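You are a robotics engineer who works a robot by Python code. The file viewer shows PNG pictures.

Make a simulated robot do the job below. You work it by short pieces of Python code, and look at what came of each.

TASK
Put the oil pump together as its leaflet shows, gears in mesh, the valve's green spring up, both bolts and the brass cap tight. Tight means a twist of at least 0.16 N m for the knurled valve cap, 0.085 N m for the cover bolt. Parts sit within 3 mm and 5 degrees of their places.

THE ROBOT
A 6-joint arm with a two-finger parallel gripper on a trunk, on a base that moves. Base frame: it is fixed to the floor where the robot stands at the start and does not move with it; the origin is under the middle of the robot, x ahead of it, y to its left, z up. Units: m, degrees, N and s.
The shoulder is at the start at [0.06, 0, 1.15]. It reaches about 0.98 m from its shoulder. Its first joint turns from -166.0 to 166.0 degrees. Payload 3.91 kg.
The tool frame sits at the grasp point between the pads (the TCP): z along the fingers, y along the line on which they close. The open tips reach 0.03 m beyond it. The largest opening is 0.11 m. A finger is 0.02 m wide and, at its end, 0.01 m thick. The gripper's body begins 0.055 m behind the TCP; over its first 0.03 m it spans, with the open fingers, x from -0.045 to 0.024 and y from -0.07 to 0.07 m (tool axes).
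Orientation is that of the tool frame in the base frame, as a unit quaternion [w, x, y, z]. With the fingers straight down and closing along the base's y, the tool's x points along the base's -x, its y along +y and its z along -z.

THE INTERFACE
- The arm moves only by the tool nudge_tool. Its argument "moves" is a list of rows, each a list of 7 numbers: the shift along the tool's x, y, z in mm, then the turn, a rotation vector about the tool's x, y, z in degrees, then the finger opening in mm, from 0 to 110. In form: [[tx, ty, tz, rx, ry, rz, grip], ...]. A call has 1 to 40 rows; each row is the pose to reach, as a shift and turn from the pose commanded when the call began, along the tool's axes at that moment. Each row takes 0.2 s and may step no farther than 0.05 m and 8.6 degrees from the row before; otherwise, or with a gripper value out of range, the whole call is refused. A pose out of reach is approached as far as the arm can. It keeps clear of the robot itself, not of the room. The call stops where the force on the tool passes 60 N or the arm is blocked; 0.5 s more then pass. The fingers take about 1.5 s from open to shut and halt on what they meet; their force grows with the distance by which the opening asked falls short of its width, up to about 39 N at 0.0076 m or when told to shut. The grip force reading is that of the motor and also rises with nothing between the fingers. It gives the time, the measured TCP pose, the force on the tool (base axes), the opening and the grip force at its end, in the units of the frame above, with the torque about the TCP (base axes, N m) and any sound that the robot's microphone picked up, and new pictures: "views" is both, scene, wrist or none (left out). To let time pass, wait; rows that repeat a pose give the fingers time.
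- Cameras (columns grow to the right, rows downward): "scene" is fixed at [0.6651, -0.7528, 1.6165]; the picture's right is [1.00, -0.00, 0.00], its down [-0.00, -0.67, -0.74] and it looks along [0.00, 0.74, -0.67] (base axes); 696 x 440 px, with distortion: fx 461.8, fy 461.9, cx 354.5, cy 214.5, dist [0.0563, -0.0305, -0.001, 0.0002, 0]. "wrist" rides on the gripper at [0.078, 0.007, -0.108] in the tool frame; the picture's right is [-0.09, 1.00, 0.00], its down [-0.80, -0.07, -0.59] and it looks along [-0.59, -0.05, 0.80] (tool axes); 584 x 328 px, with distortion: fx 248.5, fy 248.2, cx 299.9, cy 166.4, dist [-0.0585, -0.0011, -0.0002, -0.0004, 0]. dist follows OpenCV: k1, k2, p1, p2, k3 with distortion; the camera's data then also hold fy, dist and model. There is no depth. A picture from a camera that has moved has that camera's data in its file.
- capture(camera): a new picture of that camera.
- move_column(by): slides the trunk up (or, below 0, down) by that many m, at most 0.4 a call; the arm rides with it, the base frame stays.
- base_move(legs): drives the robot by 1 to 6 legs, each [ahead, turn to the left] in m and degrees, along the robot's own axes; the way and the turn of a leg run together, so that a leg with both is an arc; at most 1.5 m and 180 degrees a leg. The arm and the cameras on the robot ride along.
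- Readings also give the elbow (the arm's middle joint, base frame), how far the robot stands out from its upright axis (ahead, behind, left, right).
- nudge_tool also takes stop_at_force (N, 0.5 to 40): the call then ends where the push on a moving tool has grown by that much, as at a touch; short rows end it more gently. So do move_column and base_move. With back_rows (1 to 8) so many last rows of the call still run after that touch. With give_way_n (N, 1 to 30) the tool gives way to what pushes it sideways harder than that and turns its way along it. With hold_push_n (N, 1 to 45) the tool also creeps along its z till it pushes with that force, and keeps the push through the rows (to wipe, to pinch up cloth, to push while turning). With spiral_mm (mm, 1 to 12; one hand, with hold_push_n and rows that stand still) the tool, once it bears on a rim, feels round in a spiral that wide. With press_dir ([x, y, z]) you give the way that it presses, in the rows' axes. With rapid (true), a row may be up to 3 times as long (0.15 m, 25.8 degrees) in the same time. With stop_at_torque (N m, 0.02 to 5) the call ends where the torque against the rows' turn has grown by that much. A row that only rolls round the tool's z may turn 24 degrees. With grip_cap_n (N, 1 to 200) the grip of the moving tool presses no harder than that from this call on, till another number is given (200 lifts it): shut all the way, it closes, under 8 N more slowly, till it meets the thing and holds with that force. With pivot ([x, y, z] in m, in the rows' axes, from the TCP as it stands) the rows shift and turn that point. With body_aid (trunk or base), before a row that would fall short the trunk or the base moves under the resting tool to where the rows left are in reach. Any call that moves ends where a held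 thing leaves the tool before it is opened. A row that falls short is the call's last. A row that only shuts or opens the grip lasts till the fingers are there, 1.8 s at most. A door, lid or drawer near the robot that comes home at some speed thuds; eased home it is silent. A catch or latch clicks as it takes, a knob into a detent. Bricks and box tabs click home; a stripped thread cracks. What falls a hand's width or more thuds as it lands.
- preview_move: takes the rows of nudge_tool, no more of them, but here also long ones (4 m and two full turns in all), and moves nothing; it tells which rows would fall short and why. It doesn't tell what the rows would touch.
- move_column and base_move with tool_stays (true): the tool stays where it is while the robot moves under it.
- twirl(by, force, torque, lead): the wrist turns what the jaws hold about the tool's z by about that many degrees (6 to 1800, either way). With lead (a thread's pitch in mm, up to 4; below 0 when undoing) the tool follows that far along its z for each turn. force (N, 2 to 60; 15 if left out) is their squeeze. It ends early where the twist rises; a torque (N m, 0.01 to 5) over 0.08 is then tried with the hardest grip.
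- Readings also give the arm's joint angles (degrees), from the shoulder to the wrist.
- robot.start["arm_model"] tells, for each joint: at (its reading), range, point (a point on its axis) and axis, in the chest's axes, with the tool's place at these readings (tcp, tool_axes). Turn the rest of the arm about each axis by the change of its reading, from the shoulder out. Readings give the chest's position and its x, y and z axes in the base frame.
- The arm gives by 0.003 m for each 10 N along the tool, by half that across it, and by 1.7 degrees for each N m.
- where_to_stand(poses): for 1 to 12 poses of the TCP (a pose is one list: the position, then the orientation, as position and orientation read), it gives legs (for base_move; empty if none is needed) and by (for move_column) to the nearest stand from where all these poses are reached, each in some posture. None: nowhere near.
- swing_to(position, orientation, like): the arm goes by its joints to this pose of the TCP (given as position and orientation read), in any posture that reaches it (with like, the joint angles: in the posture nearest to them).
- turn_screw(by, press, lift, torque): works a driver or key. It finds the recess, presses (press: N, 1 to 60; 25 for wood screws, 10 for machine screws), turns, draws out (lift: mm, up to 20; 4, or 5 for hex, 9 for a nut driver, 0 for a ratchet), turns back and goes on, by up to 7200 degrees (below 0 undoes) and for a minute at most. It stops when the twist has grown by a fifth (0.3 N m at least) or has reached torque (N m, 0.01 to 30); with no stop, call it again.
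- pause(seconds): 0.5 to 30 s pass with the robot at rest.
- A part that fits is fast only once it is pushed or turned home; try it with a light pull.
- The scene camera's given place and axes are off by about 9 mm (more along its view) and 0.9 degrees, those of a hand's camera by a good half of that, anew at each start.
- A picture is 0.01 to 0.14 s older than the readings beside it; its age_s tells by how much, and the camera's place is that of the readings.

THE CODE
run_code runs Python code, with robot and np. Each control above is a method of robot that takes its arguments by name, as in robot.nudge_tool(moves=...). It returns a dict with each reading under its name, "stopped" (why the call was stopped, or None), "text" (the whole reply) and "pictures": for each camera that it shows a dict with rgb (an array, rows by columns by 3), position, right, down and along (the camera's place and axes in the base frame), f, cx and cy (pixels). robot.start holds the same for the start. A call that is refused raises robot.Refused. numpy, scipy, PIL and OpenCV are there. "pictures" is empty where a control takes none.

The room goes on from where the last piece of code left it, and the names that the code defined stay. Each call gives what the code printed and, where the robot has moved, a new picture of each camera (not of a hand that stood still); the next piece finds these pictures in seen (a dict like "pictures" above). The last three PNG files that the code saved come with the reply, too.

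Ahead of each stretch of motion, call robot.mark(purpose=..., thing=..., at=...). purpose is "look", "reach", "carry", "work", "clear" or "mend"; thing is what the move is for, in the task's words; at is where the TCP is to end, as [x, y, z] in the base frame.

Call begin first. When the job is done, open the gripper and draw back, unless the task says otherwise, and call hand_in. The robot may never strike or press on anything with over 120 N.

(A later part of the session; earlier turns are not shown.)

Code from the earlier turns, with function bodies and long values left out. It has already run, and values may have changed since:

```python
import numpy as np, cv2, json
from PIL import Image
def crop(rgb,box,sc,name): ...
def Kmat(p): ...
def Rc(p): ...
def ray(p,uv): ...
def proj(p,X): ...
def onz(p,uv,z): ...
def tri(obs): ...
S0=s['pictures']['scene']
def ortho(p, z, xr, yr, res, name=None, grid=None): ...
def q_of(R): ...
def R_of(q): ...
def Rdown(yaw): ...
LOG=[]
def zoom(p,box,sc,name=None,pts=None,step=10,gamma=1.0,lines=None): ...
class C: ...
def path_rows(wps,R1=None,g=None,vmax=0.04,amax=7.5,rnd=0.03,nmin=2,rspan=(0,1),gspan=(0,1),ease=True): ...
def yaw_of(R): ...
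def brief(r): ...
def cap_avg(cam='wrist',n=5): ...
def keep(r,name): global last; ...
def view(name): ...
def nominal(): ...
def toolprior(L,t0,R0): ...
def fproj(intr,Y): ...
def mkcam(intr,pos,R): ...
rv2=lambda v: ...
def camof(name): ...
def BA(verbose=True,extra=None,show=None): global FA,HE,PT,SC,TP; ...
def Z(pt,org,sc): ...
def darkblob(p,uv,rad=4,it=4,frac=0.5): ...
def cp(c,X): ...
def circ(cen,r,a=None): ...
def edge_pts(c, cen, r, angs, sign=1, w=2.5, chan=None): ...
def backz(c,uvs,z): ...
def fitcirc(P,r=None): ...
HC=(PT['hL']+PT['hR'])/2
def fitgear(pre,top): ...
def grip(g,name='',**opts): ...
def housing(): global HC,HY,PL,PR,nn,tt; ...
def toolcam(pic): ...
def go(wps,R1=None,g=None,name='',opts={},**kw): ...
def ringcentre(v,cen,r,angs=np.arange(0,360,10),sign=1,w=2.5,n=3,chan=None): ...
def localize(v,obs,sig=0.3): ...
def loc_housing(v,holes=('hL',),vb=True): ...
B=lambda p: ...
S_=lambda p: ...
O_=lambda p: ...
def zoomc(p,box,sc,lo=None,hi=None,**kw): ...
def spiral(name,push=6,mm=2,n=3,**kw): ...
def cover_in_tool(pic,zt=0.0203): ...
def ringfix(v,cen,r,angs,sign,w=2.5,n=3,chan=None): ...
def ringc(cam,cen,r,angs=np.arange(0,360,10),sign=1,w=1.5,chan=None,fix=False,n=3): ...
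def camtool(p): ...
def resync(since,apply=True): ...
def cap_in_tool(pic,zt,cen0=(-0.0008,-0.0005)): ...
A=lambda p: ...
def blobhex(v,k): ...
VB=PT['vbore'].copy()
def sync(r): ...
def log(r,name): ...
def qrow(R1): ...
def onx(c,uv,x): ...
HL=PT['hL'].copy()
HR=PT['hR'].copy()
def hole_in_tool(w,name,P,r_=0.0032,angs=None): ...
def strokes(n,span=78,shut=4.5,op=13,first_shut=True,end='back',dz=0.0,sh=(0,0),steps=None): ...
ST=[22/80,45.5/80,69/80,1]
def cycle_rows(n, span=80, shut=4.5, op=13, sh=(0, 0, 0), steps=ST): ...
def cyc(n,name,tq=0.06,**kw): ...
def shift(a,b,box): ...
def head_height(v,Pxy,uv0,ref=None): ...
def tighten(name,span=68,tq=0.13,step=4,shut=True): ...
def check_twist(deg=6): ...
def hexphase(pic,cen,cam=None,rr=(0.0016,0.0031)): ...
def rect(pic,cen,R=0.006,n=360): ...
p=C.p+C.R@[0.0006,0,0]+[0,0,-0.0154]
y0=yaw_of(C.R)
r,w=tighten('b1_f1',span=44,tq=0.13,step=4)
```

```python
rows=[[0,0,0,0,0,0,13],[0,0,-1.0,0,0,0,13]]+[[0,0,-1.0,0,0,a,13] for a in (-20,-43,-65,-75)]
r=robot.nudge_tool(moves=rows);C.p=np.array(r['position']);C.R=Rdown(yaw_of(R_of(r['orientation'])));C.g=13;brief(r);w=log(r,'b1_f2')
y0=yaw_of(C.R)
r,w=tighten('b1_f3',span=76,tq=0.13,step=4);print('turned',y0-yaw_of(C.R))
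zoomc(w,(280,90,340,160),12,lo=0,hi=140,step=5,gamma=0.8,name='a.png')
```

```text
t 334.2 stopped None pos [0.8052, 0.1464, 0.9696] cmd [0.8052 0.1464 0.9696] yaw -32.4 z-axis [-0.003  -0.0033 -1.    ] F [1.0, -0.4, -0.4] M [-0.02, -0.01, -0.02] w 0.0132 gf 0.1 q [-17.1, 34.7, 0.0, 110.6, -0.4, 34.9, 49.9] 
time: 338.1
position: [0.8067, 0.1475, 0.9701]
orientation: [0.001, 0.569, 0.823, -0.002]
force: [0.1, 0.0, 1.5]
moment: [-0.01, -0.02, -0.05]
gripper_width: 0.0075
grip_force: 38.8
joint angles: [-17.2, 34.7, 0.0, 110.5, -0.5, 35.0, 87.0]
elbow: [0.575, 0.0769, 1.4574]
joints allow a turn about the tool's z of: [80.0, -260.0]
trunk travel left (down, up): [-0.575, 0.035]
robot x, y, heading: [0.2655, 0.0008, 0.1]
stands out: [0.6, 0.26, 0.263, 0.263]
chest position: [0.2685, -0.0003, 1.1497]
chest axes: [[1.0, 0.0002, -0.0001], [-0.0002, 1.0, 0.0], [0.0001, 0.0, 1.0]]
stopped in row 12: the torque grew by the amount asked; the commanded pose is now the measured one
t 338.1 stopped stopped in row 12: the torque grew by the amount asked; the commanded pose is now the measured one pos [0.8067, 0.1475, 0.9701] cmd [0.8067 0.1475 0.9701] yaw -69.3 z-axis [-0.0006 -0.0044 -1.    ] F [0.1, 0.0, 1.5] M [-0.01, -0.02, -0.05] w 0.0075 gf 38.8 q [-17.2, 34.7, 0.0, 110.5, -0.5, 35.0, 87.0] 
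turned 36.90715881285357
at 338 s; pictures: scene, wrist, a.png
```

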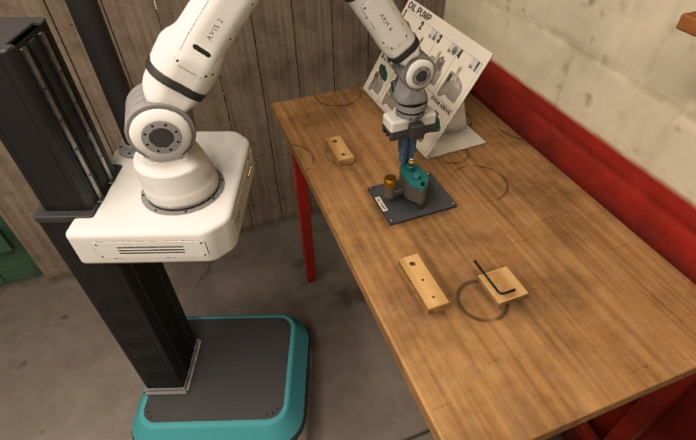

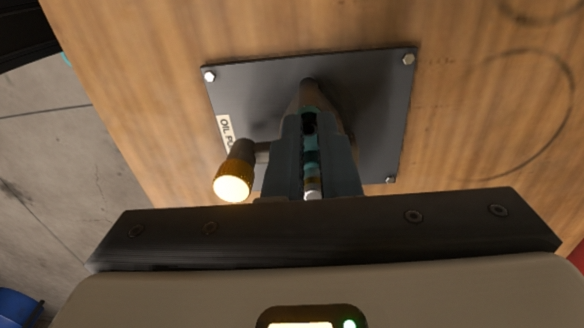

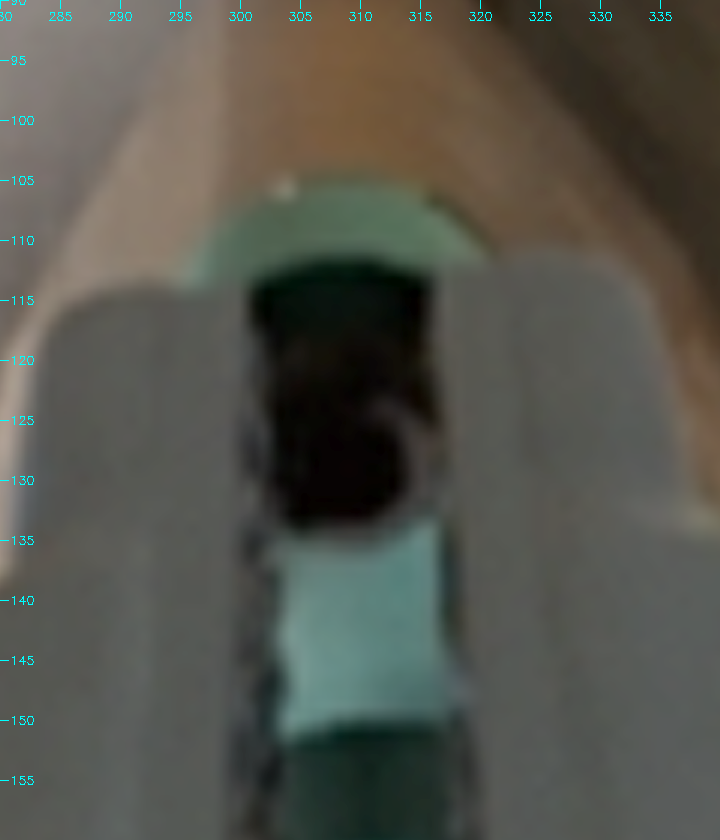

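```python
y0=yaw_of(C.R)
r,w=tighten('b1_f4',span=36,tq=0.17,step=6,shut=False);print('turned',y0-yaw_of(C.R))
zoomc(w,(280,90,340,160),12,lo=0,hi=140,step=5,gamma=0.8,name='a.png')
```

```text
time: 339.0
position: [0.8066, 0.1475, 0.9702]
orientation: [0.001, 0.619, 0.785, -0.004]
force: [0.6, -0.7, -0.4]
moment: [-0.03, 0.0, -0.07]
gripper_width: 0.0075
grip_force: 39.3
joint angles: [-17.2, 34.7, 0.0, 110.4, -0.5, 35.2, 94.1]
elbow: [0.575, 0.0769, 1.4574]
joints allow a turn about the tool's z of: [80.0, -260.0]
trunk travel left (down, up): [-0.575, 0.035]
robot x, y, heading: [0.2655, 0.0008, 0.1]
stands out: [0.599, 0.26, 0.263, 0.263]
chest position: [0.2685, -0.0003, 1.1496]
chest axes: [[1.0, 0.0002, -0.0001], [-0.0002, 1.0, 0.0], [0.0001, 0.0, 1.0]]
stopped in row 3: the torque grew by the amount asked; the commanded pose is now the measured one
t 339.0 stopped stopped in row 3: the torque grew by the amount asked; the commanded pose is now the measured one pos [0.8066, 0.1475, 0.9702] cmd [0.8066 0.1475 0.9702] yaw -76.5 z-axis [-0.0034 -0.0075 -1.    ] F [0.6, -0.7, -0.4] M [-0.03, 0.0, -0.07] w 0.0075 gf 39.3 q [-17.2, 34.7, 0.0, 110.4, -0.5, 35.2, 94.1] 
turned 7.195459570069957
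at 339 s; pictures: scene, wrist, a.png
```

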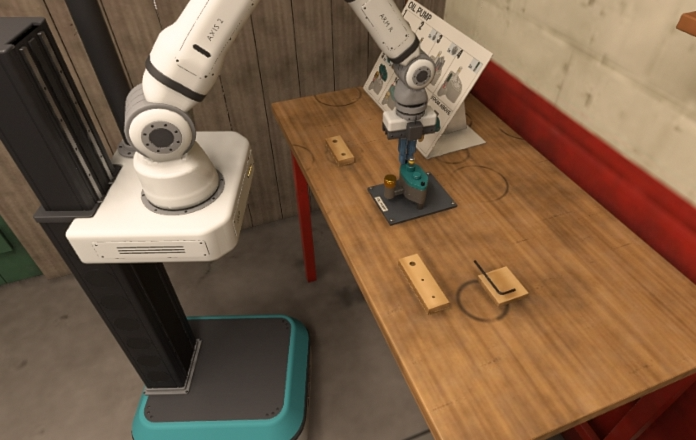

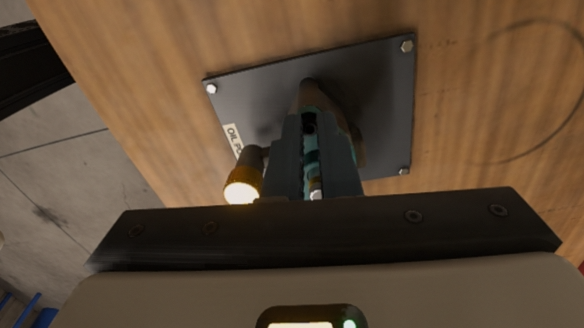

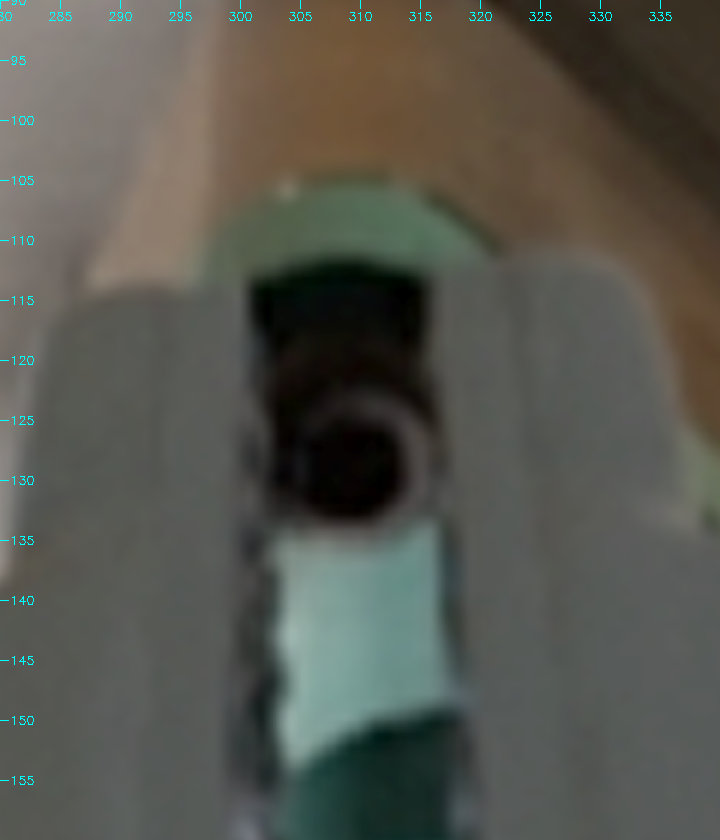

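```python
r=robot.nudge_tool(moves=[[0,0,0,0,0,a,0] for a in (2,5,8)]);brief(r);print('sound' in r['text'])
```

```text
t 339.9 stopped None pos [0.8066, 0.1475, 0.9702] cmd [0.8066 0.1475 0.9702] yaw -83.8 z-axis [-0.0053 -0.006  -1.    ] F [-4.9, -1.4, -2.5] M [0.02, 0.03, 0.2] w 0.0078 gf 38.9 q [-17.1, 34.8, 0.0, 110.2, -0.3, 35.4, 101.3] 
False
at 340 s; pictures: scene, wrist
```

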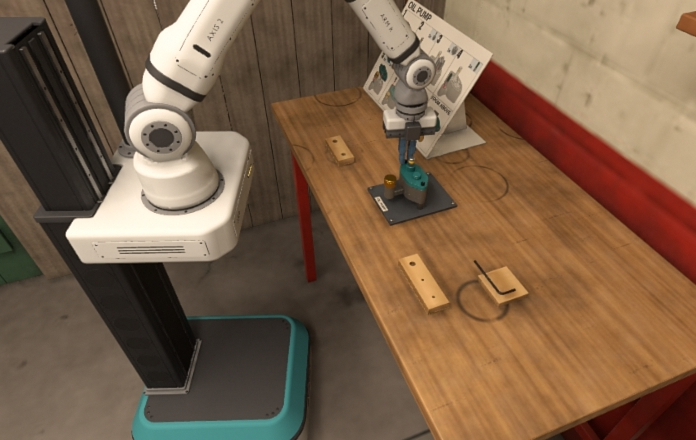

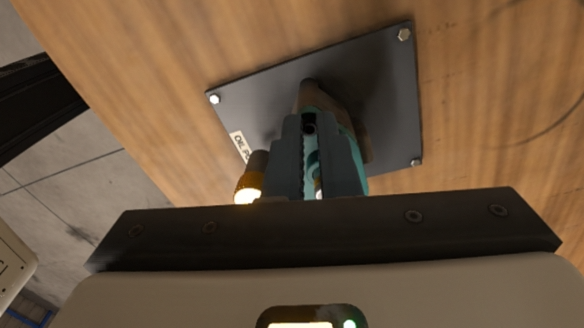

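```python
robot.mark(purpose='clear',thing='cover bolt',at=[float(HL[0]),float(HL[1]),1.02])
R1_=R_of(r['orientation'])
r,_=grip(15,'b1_rel2');C.R=R_of(r['orientation']);C.p=np.array(r['position']);LOG[-1]['cmd']=C.p.copy();LOG[-1]['cmdR']=C.R.copy()
robot.mark(purpose='reach',thing='cover bolt',at=[float(HR[0]),float(HR[1]),0.9703])
p0=C.p.copy()
r,w=go([np.r_[p0[:2],1.022],np.r_[HR[:2],1.022],np.r_[HR[:2],0.981]],Rdown(-38),name='b2_re',rnd=[0.035,0.018],rspan=(0.15,0.75),vmax=0.03)
c=camof('b2_re');zt=c['tp'][2]-0.9448;tc=toolcam(w)
print('hR in tool',c['tR'].T@(np.r_[HR[:2],0.9448]-c['tp']),c['tp'])
zoomc(w,(280,90,340,160),12,lo=0,hi=130,step=5,gamma=0.8,name='a.png',pts=cp(tc,circ([0,0,zt],0.0043,np.arange(0,360,20))))
```

```text
t 340.7 stopped None pos [0.8077, 0.1477, 0.9717] cmd [0.8066 0.1475 0.9702] yaw -84.4 z-axis [-0.0054 -0.0059 -1.    ] F [0.1, -0.4, 0.8] M [0.0, -0.02, 0.02] w 0.0146 gf 0.1 q [-17.1, 34.8, 0.0, 110.0, -0.3, 35.6, 101.8] 
t 344.0 stopped None pos [0.8373, 0.0625, 0.9804] cmd [0.8374 0.0629 0.981 ] yaw -38.1 z-axis [ 0.0007  0.0019 -1.    ] F [1.2, -1.2, -0.2] M [-0.01, 0.0, 0.01] w 0.0146 gf 0.0 q [-6.9, 34.7, 0.0, 108.2, 0.1, 37.0, 44.8] 
hR in tool [0.0004 0.0006 0.0355] [0.8373 0.0621 0.9803]
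at 344 s; pictures: scene, wrist, a.png
```

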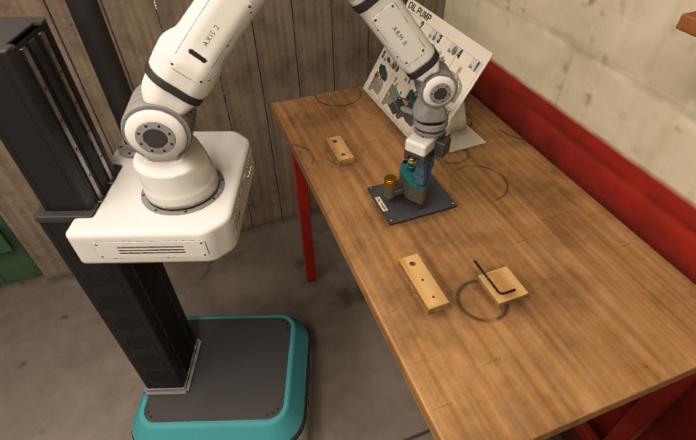

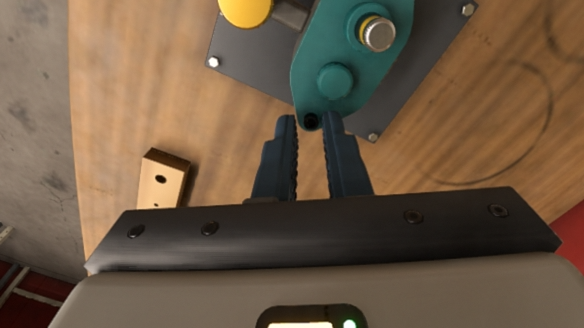

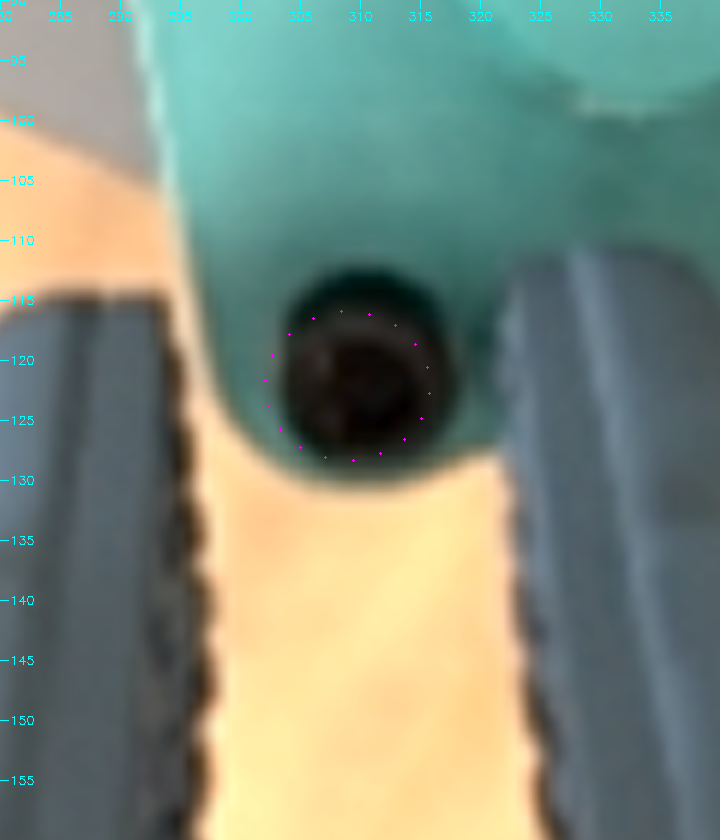

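```python
p=C.p+C.R@[0.0002,0.0008,0]+[0,0,-0.0100]
r,w=go([p],g=13,name='b2_re2',vmax=0.005,opts=dict(stop_at_force=4))
robot.mark(purpose='work',thing='cover bolt',at=[float(HR[0]),float(HR[1]),0.9703])
r=robot.nudge_tool(moves=[[0,0,0,0,0,0,0]]+[[0,0,0,0,0,a,0] for a in (3,7,11,14)]);brief(r)
for i in range(5):
    if r['moment'][2]>=0.145 or 'sound' in r['text']: break
    r=robot.nudge_tool(moves=[[0,0,0,0,0,a,0] for a in (3,7,11)]);brief(r)
print('sound' in r['text'])
```

```text
t 345.4 stopped None pos [0.836, 0.0635, 0.9689] cmd [0.8377 0.0636 0.971 ] yaw -38.1 z-axis [ 0.0007  0.0019 -1.    ] F [0.3, 0.1, -0.5] M [-0.01, -0.02, 0.01] w 0.013 gf 0.1 q [-7.0, 35.8, 0.0, 108.3, 0.1, 35.8, 44.9] 
t 347.1 stopped None pos [0.8364, 0.0636, 0.9689] cmd [0.8377 0.0636 0.971 ] yaw -52.0 z-axis [ 0.0053  0.0018 -1.    ] F [0.4, 2.9, -0.1] M [0.1, -0.03, 0.01] w 0.0088 gf 39.3 q [-7.0, 35.7, 0.0, 108.5, 0.0, 35.4, 58.9] 
t 347.9 stopped None pos [0.8364, 0.0637, 0.969] cmd [0.8377 0.0636 0.971 ] yaw -62.8 z-axis [ 0.0076  0.0047 -1.    ] F [1.9, -0.1, 0.0] M [0.04, -0.06, 0.01] w 0.0083 gf 38.7 q [-7.0, 35.7, 0.0, 108.6, 0.2, 35.3, 69.5] 
t 348.8 stopped None pos [0.8371, 0.0629, 0.9692] cmd [0.8377 0.0636 0.971 ] yaw -73.5 z-axis [ 0.008  0.004 -1.   ] F [2.1, 0.8, -0.3] M [0.03, -0.02, 0.09] w 0.0079 gf 38.9 q [-7.0, 35.7, 0.0, 108.6, 0.2, 35.3, 80.4] 
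t 349.8 stopped None pos [0.8372, 0.0626, 0.9693] cmd [0.8377 0.0636 0.971 ] yaw -84.7 z-axis [ 0.0054  0.0059 -1.    ] F [2.8, 0.1, -0.4] M [0.02, -0.1, 0.1] w 0.0088 gf 38.7 q [-7.0, 35.7, 0.0, 108.5, 0.3, 35.4, 91.5] 
t 350.6 stopped None pos [0.8373, 0.0629, 0.9693] cmd [0.8377 0.0636 0.971 ] yaw -95.6 z-axis [ 0.0058  0.0025 -1.    ] F [1.1, -0.4, 1.6] M [0.03, 0.0, 0.12] w 0.0089 gf 38.8 q [-7.0, 35.8, 0.0, 108.3, 0.3, 35.6, 102.3] 
t 351.5 stopped None pos [0.8372, 0.0624, 0.9693] cmd [0.8377 0.0636 0.971 ] yaw -106.8 z-axis [ 0.0064  0.0048 -1.    ] F [2.1, 2.3, 0.2] M [0.11, -0.03, 0.04] w 0.0089 gf 39.2 q [-6.9, 35.7, 0.0, 108.5, 0.4, 35.4, 113.3] 
False
at 352 s; pictures: scene, wrist
```

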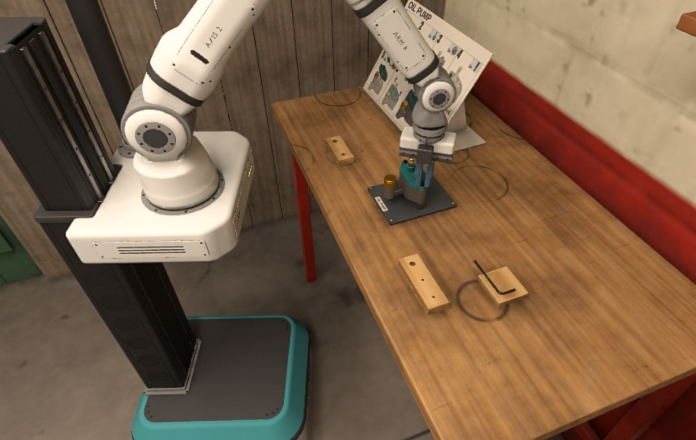

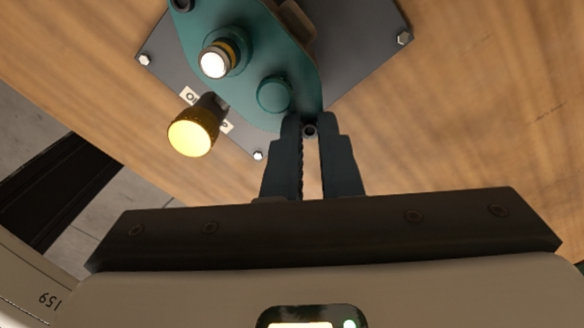

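```python
rows=[[0,0,0,0,0,0,13],[0,0,-1.2,0,0,0,13]]+[[0,0,-1.2,0,0,a,13] for a in (-14,-30,-39)]
r=robot.nudge_tool(moves=rows);brief(r)
r=robot.nudge_tool(moves=[[0,0,0,0,0,0,0]]+[[0,0,0,0,0,a,0] for a in (2,5,8)]);brief(r)
for i in range(2):
    if r['moment'][2]>=0.145 or 'sound' in r['text']: break
    r=robot.nudge_tool(moves=[[0,0,0,0,0,a,0] for a in (2,5,8)]);brief(r)
print('sound' in r['text']);w=cap_avg()
zoomc(w,(280,90,340,160),12,lo=0,hi=140,step=5,gamma=0.8,name='a.png')
```

```text
t 353.5 stopped None pos [0.8365, 0.064, 0.9701] cmd [0.8377 0.0636 0.971 ] yaw -67.6 z-axis [ 0.0061 -0.0017 -1.    ] F [-0.1, -0.9, 1.2] M [-0.01, -0.03, 0.03] w 0.0127 gf 0.0 q [-7.1, 35.7, 0.0, 108.4, -0.2, 35.8, 74.9] 
t 354.9 stopped None pos [0.8367, 0.0632, 0.9698] cmd [0.8377 0.0636 0.971 ] yaw -75.8 z-axis [ 0.006  -0.0021 -1.    ] F [2.5, 0.8, -0.8] M [-0.01, -0.04, 0.15] w 0.0077 gf 38.8 q [-7.2, 35.6, 0.0, 108.5, -0.3, 35.6, 83.2] 
False
at 355 s; pictures: scene, wrist, a.png
```

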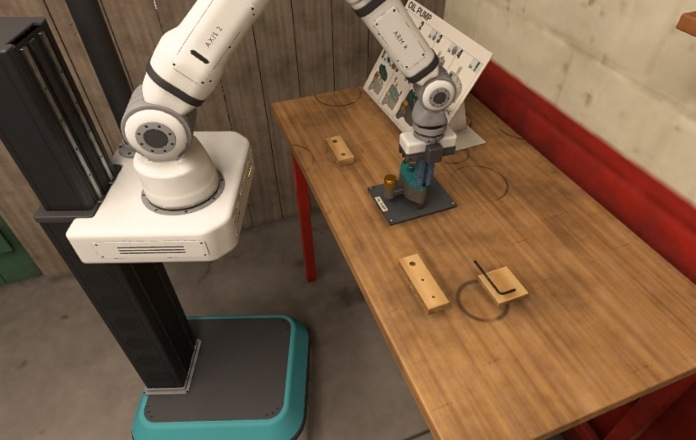

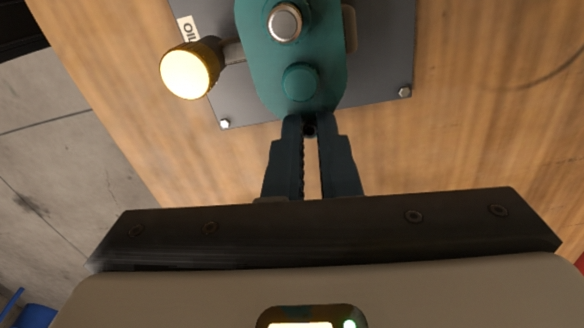

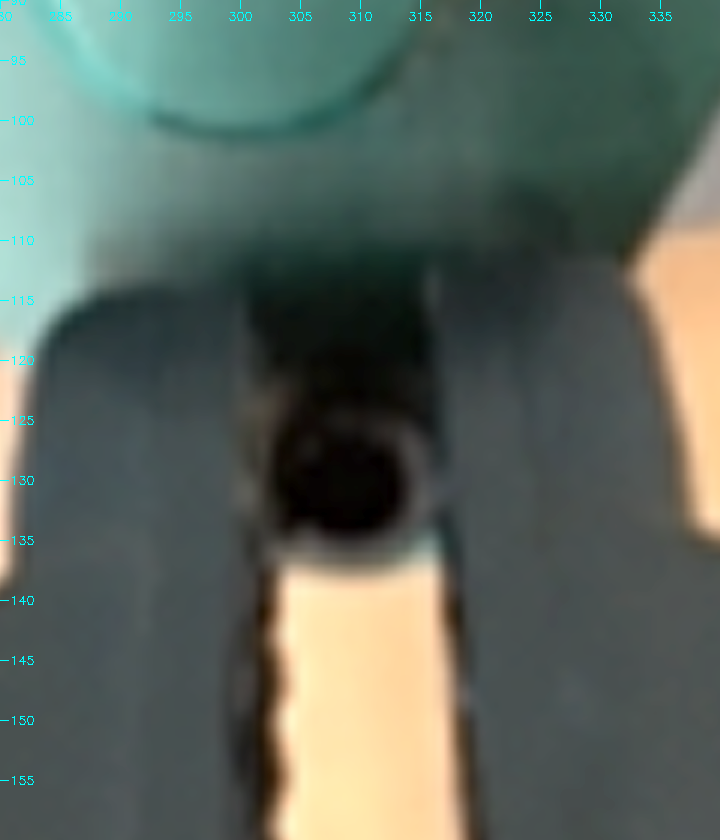

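```python
robot.mark(purpose='clear',thing='oil pump',at=[0.73,0.07,1.11])
r,_=grip(15,'b2_rel2');C.R=R_of(r['orientation']);C.p=np.array(r['position'])
p0=C.p.copy()
r,w=go([np.r_[p0[:2],1.06],[0.73,0.07,1.11]],Rdown(15),g=110,name='end',rnd=0.045,rspan=(0.25,1),gspan=(0.3,1))
c=camof('end');u=cp(c,HC);print(u)
zoom(w,(int(u[0])-80,int(u[1])-85,int(u[0])+80,int(u[1])+50),8,'a.png',gamma=0.75,pts=cp(c,[np.r_[HL[:2],0.9448],np.r_[HR[:2],0.9448],np.r_[VB[:2],0.9407]]))
S2=cap_avg('scene',10);zoom(S2,(360,140,465,230),10,'b.png',gamma=0.8)
d=np.abs(S2['rgb'].astype(int)-S0['rgb'].astype(int)).max(2);Image.fromarray(np.clip(d*4,0,255).astype(np.uint8)).resize((1392,880)).save('c.png')
```

```text
t 355.4 stopped None pos [0.8353, 0.0639, 0.9716] cmd [0.8377 0.0636 0.971 ] yaw -75.8 z-axis [ 0.006  -0.0021 -1.    ] F [0.7, 0.5, 0.5] M [-0.02, -0.04, 0.01] w 0.015 gf 0.1 q [-7.2, 35.5, 0.0, 108.6, -0.3, 35.6, 83.3] 
t 359.7 stopped None pos [0.7317, 0.0695, 1.1096] cmd [0.73 0.07 1.11] yaw 14.6 z-axis [-0.0003  0.002  -1.    ] F [0.7, -0.2, -0.6] M [-0.04, 0.0, -0.01] w 0.1087 gf 0.1 q [-9.8, 10.6, 0.0, 121.7, 0.1, 47.7, -5.0] 
[321.3786 137.3792]
at 360 s; pictures: scene, wrist, a.png, b.png, c.png
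```

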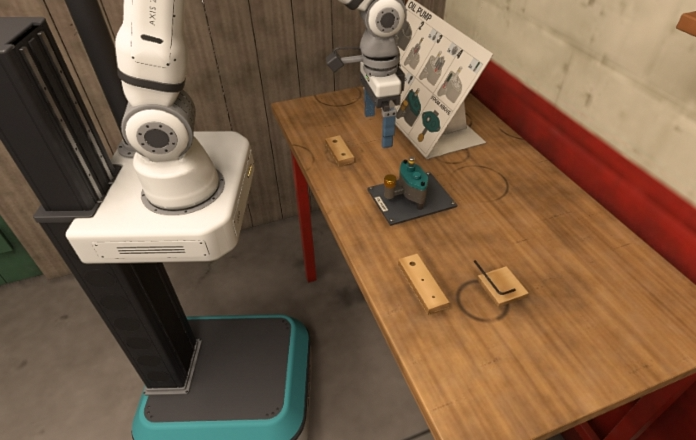

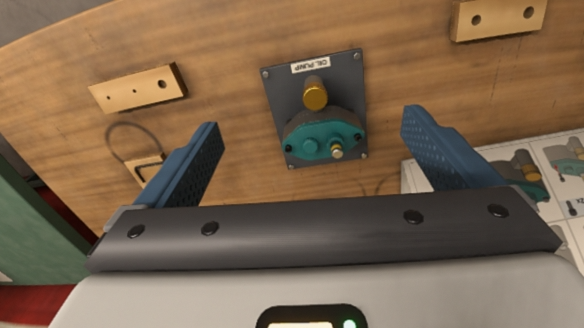

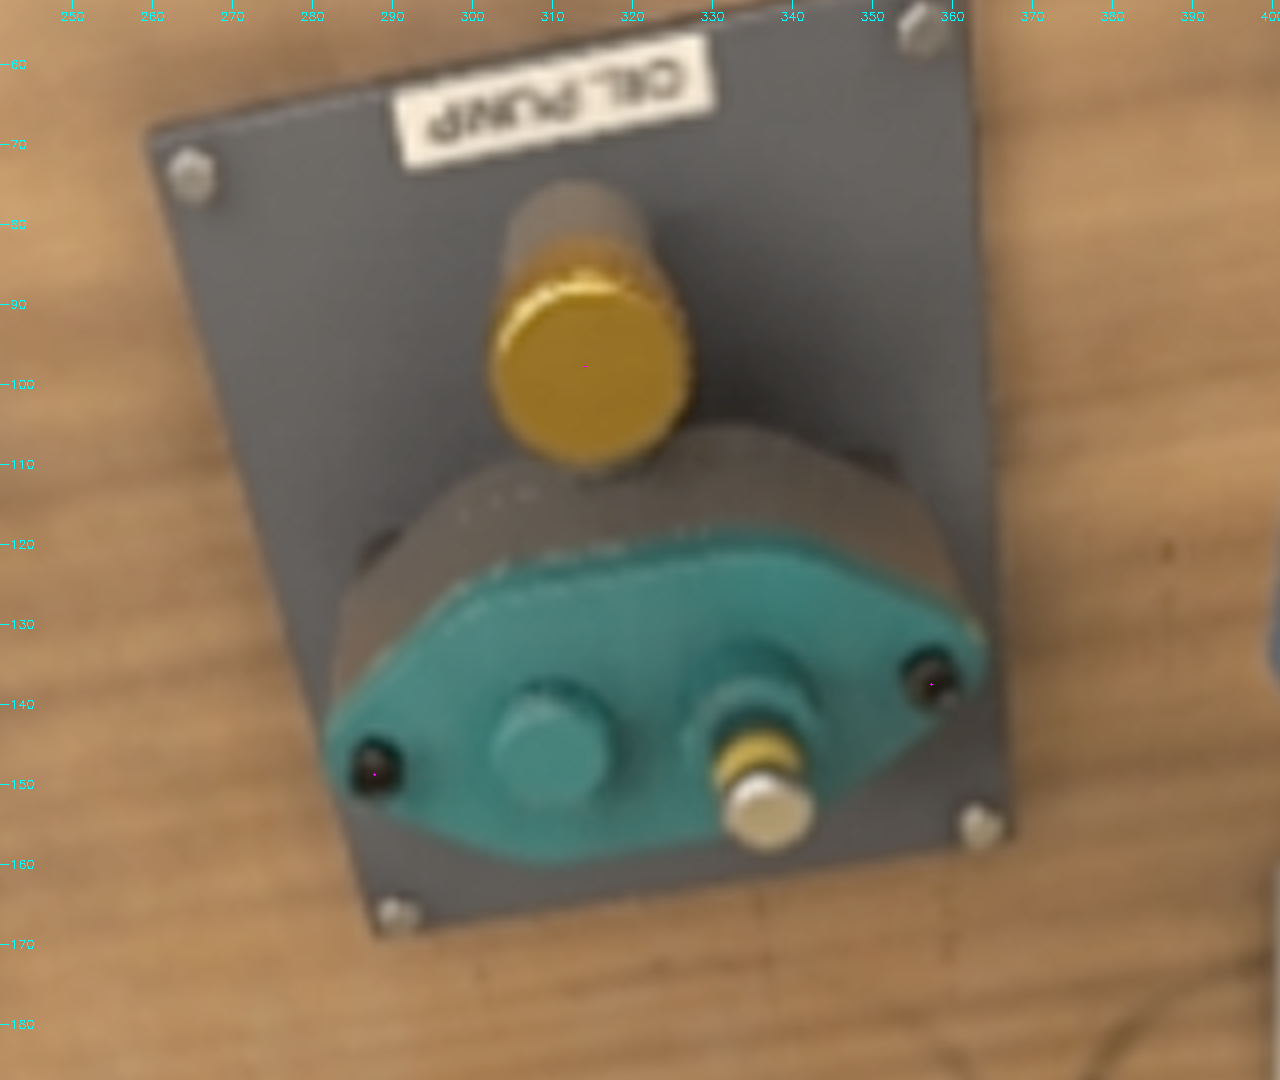

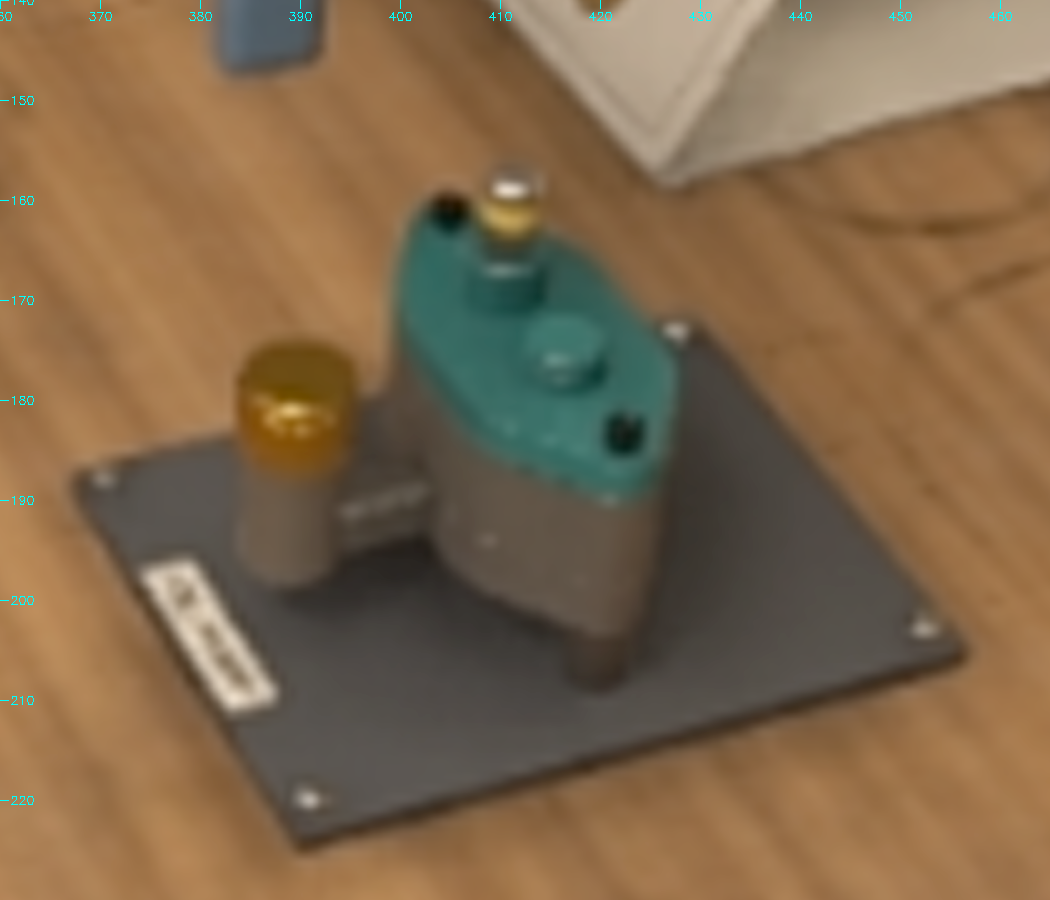

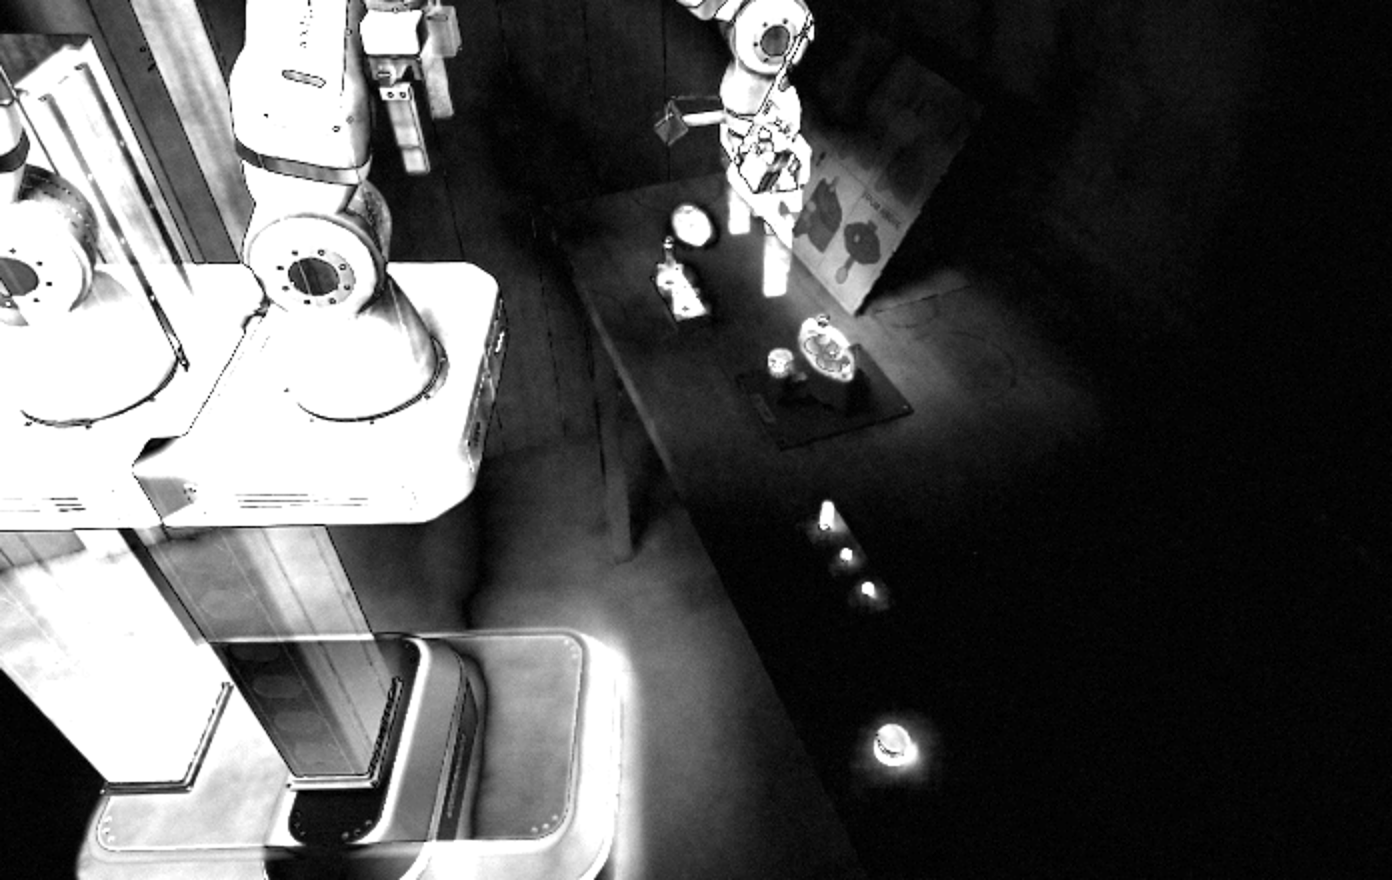

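Request:
hand_in()

```text
Handed in.
```

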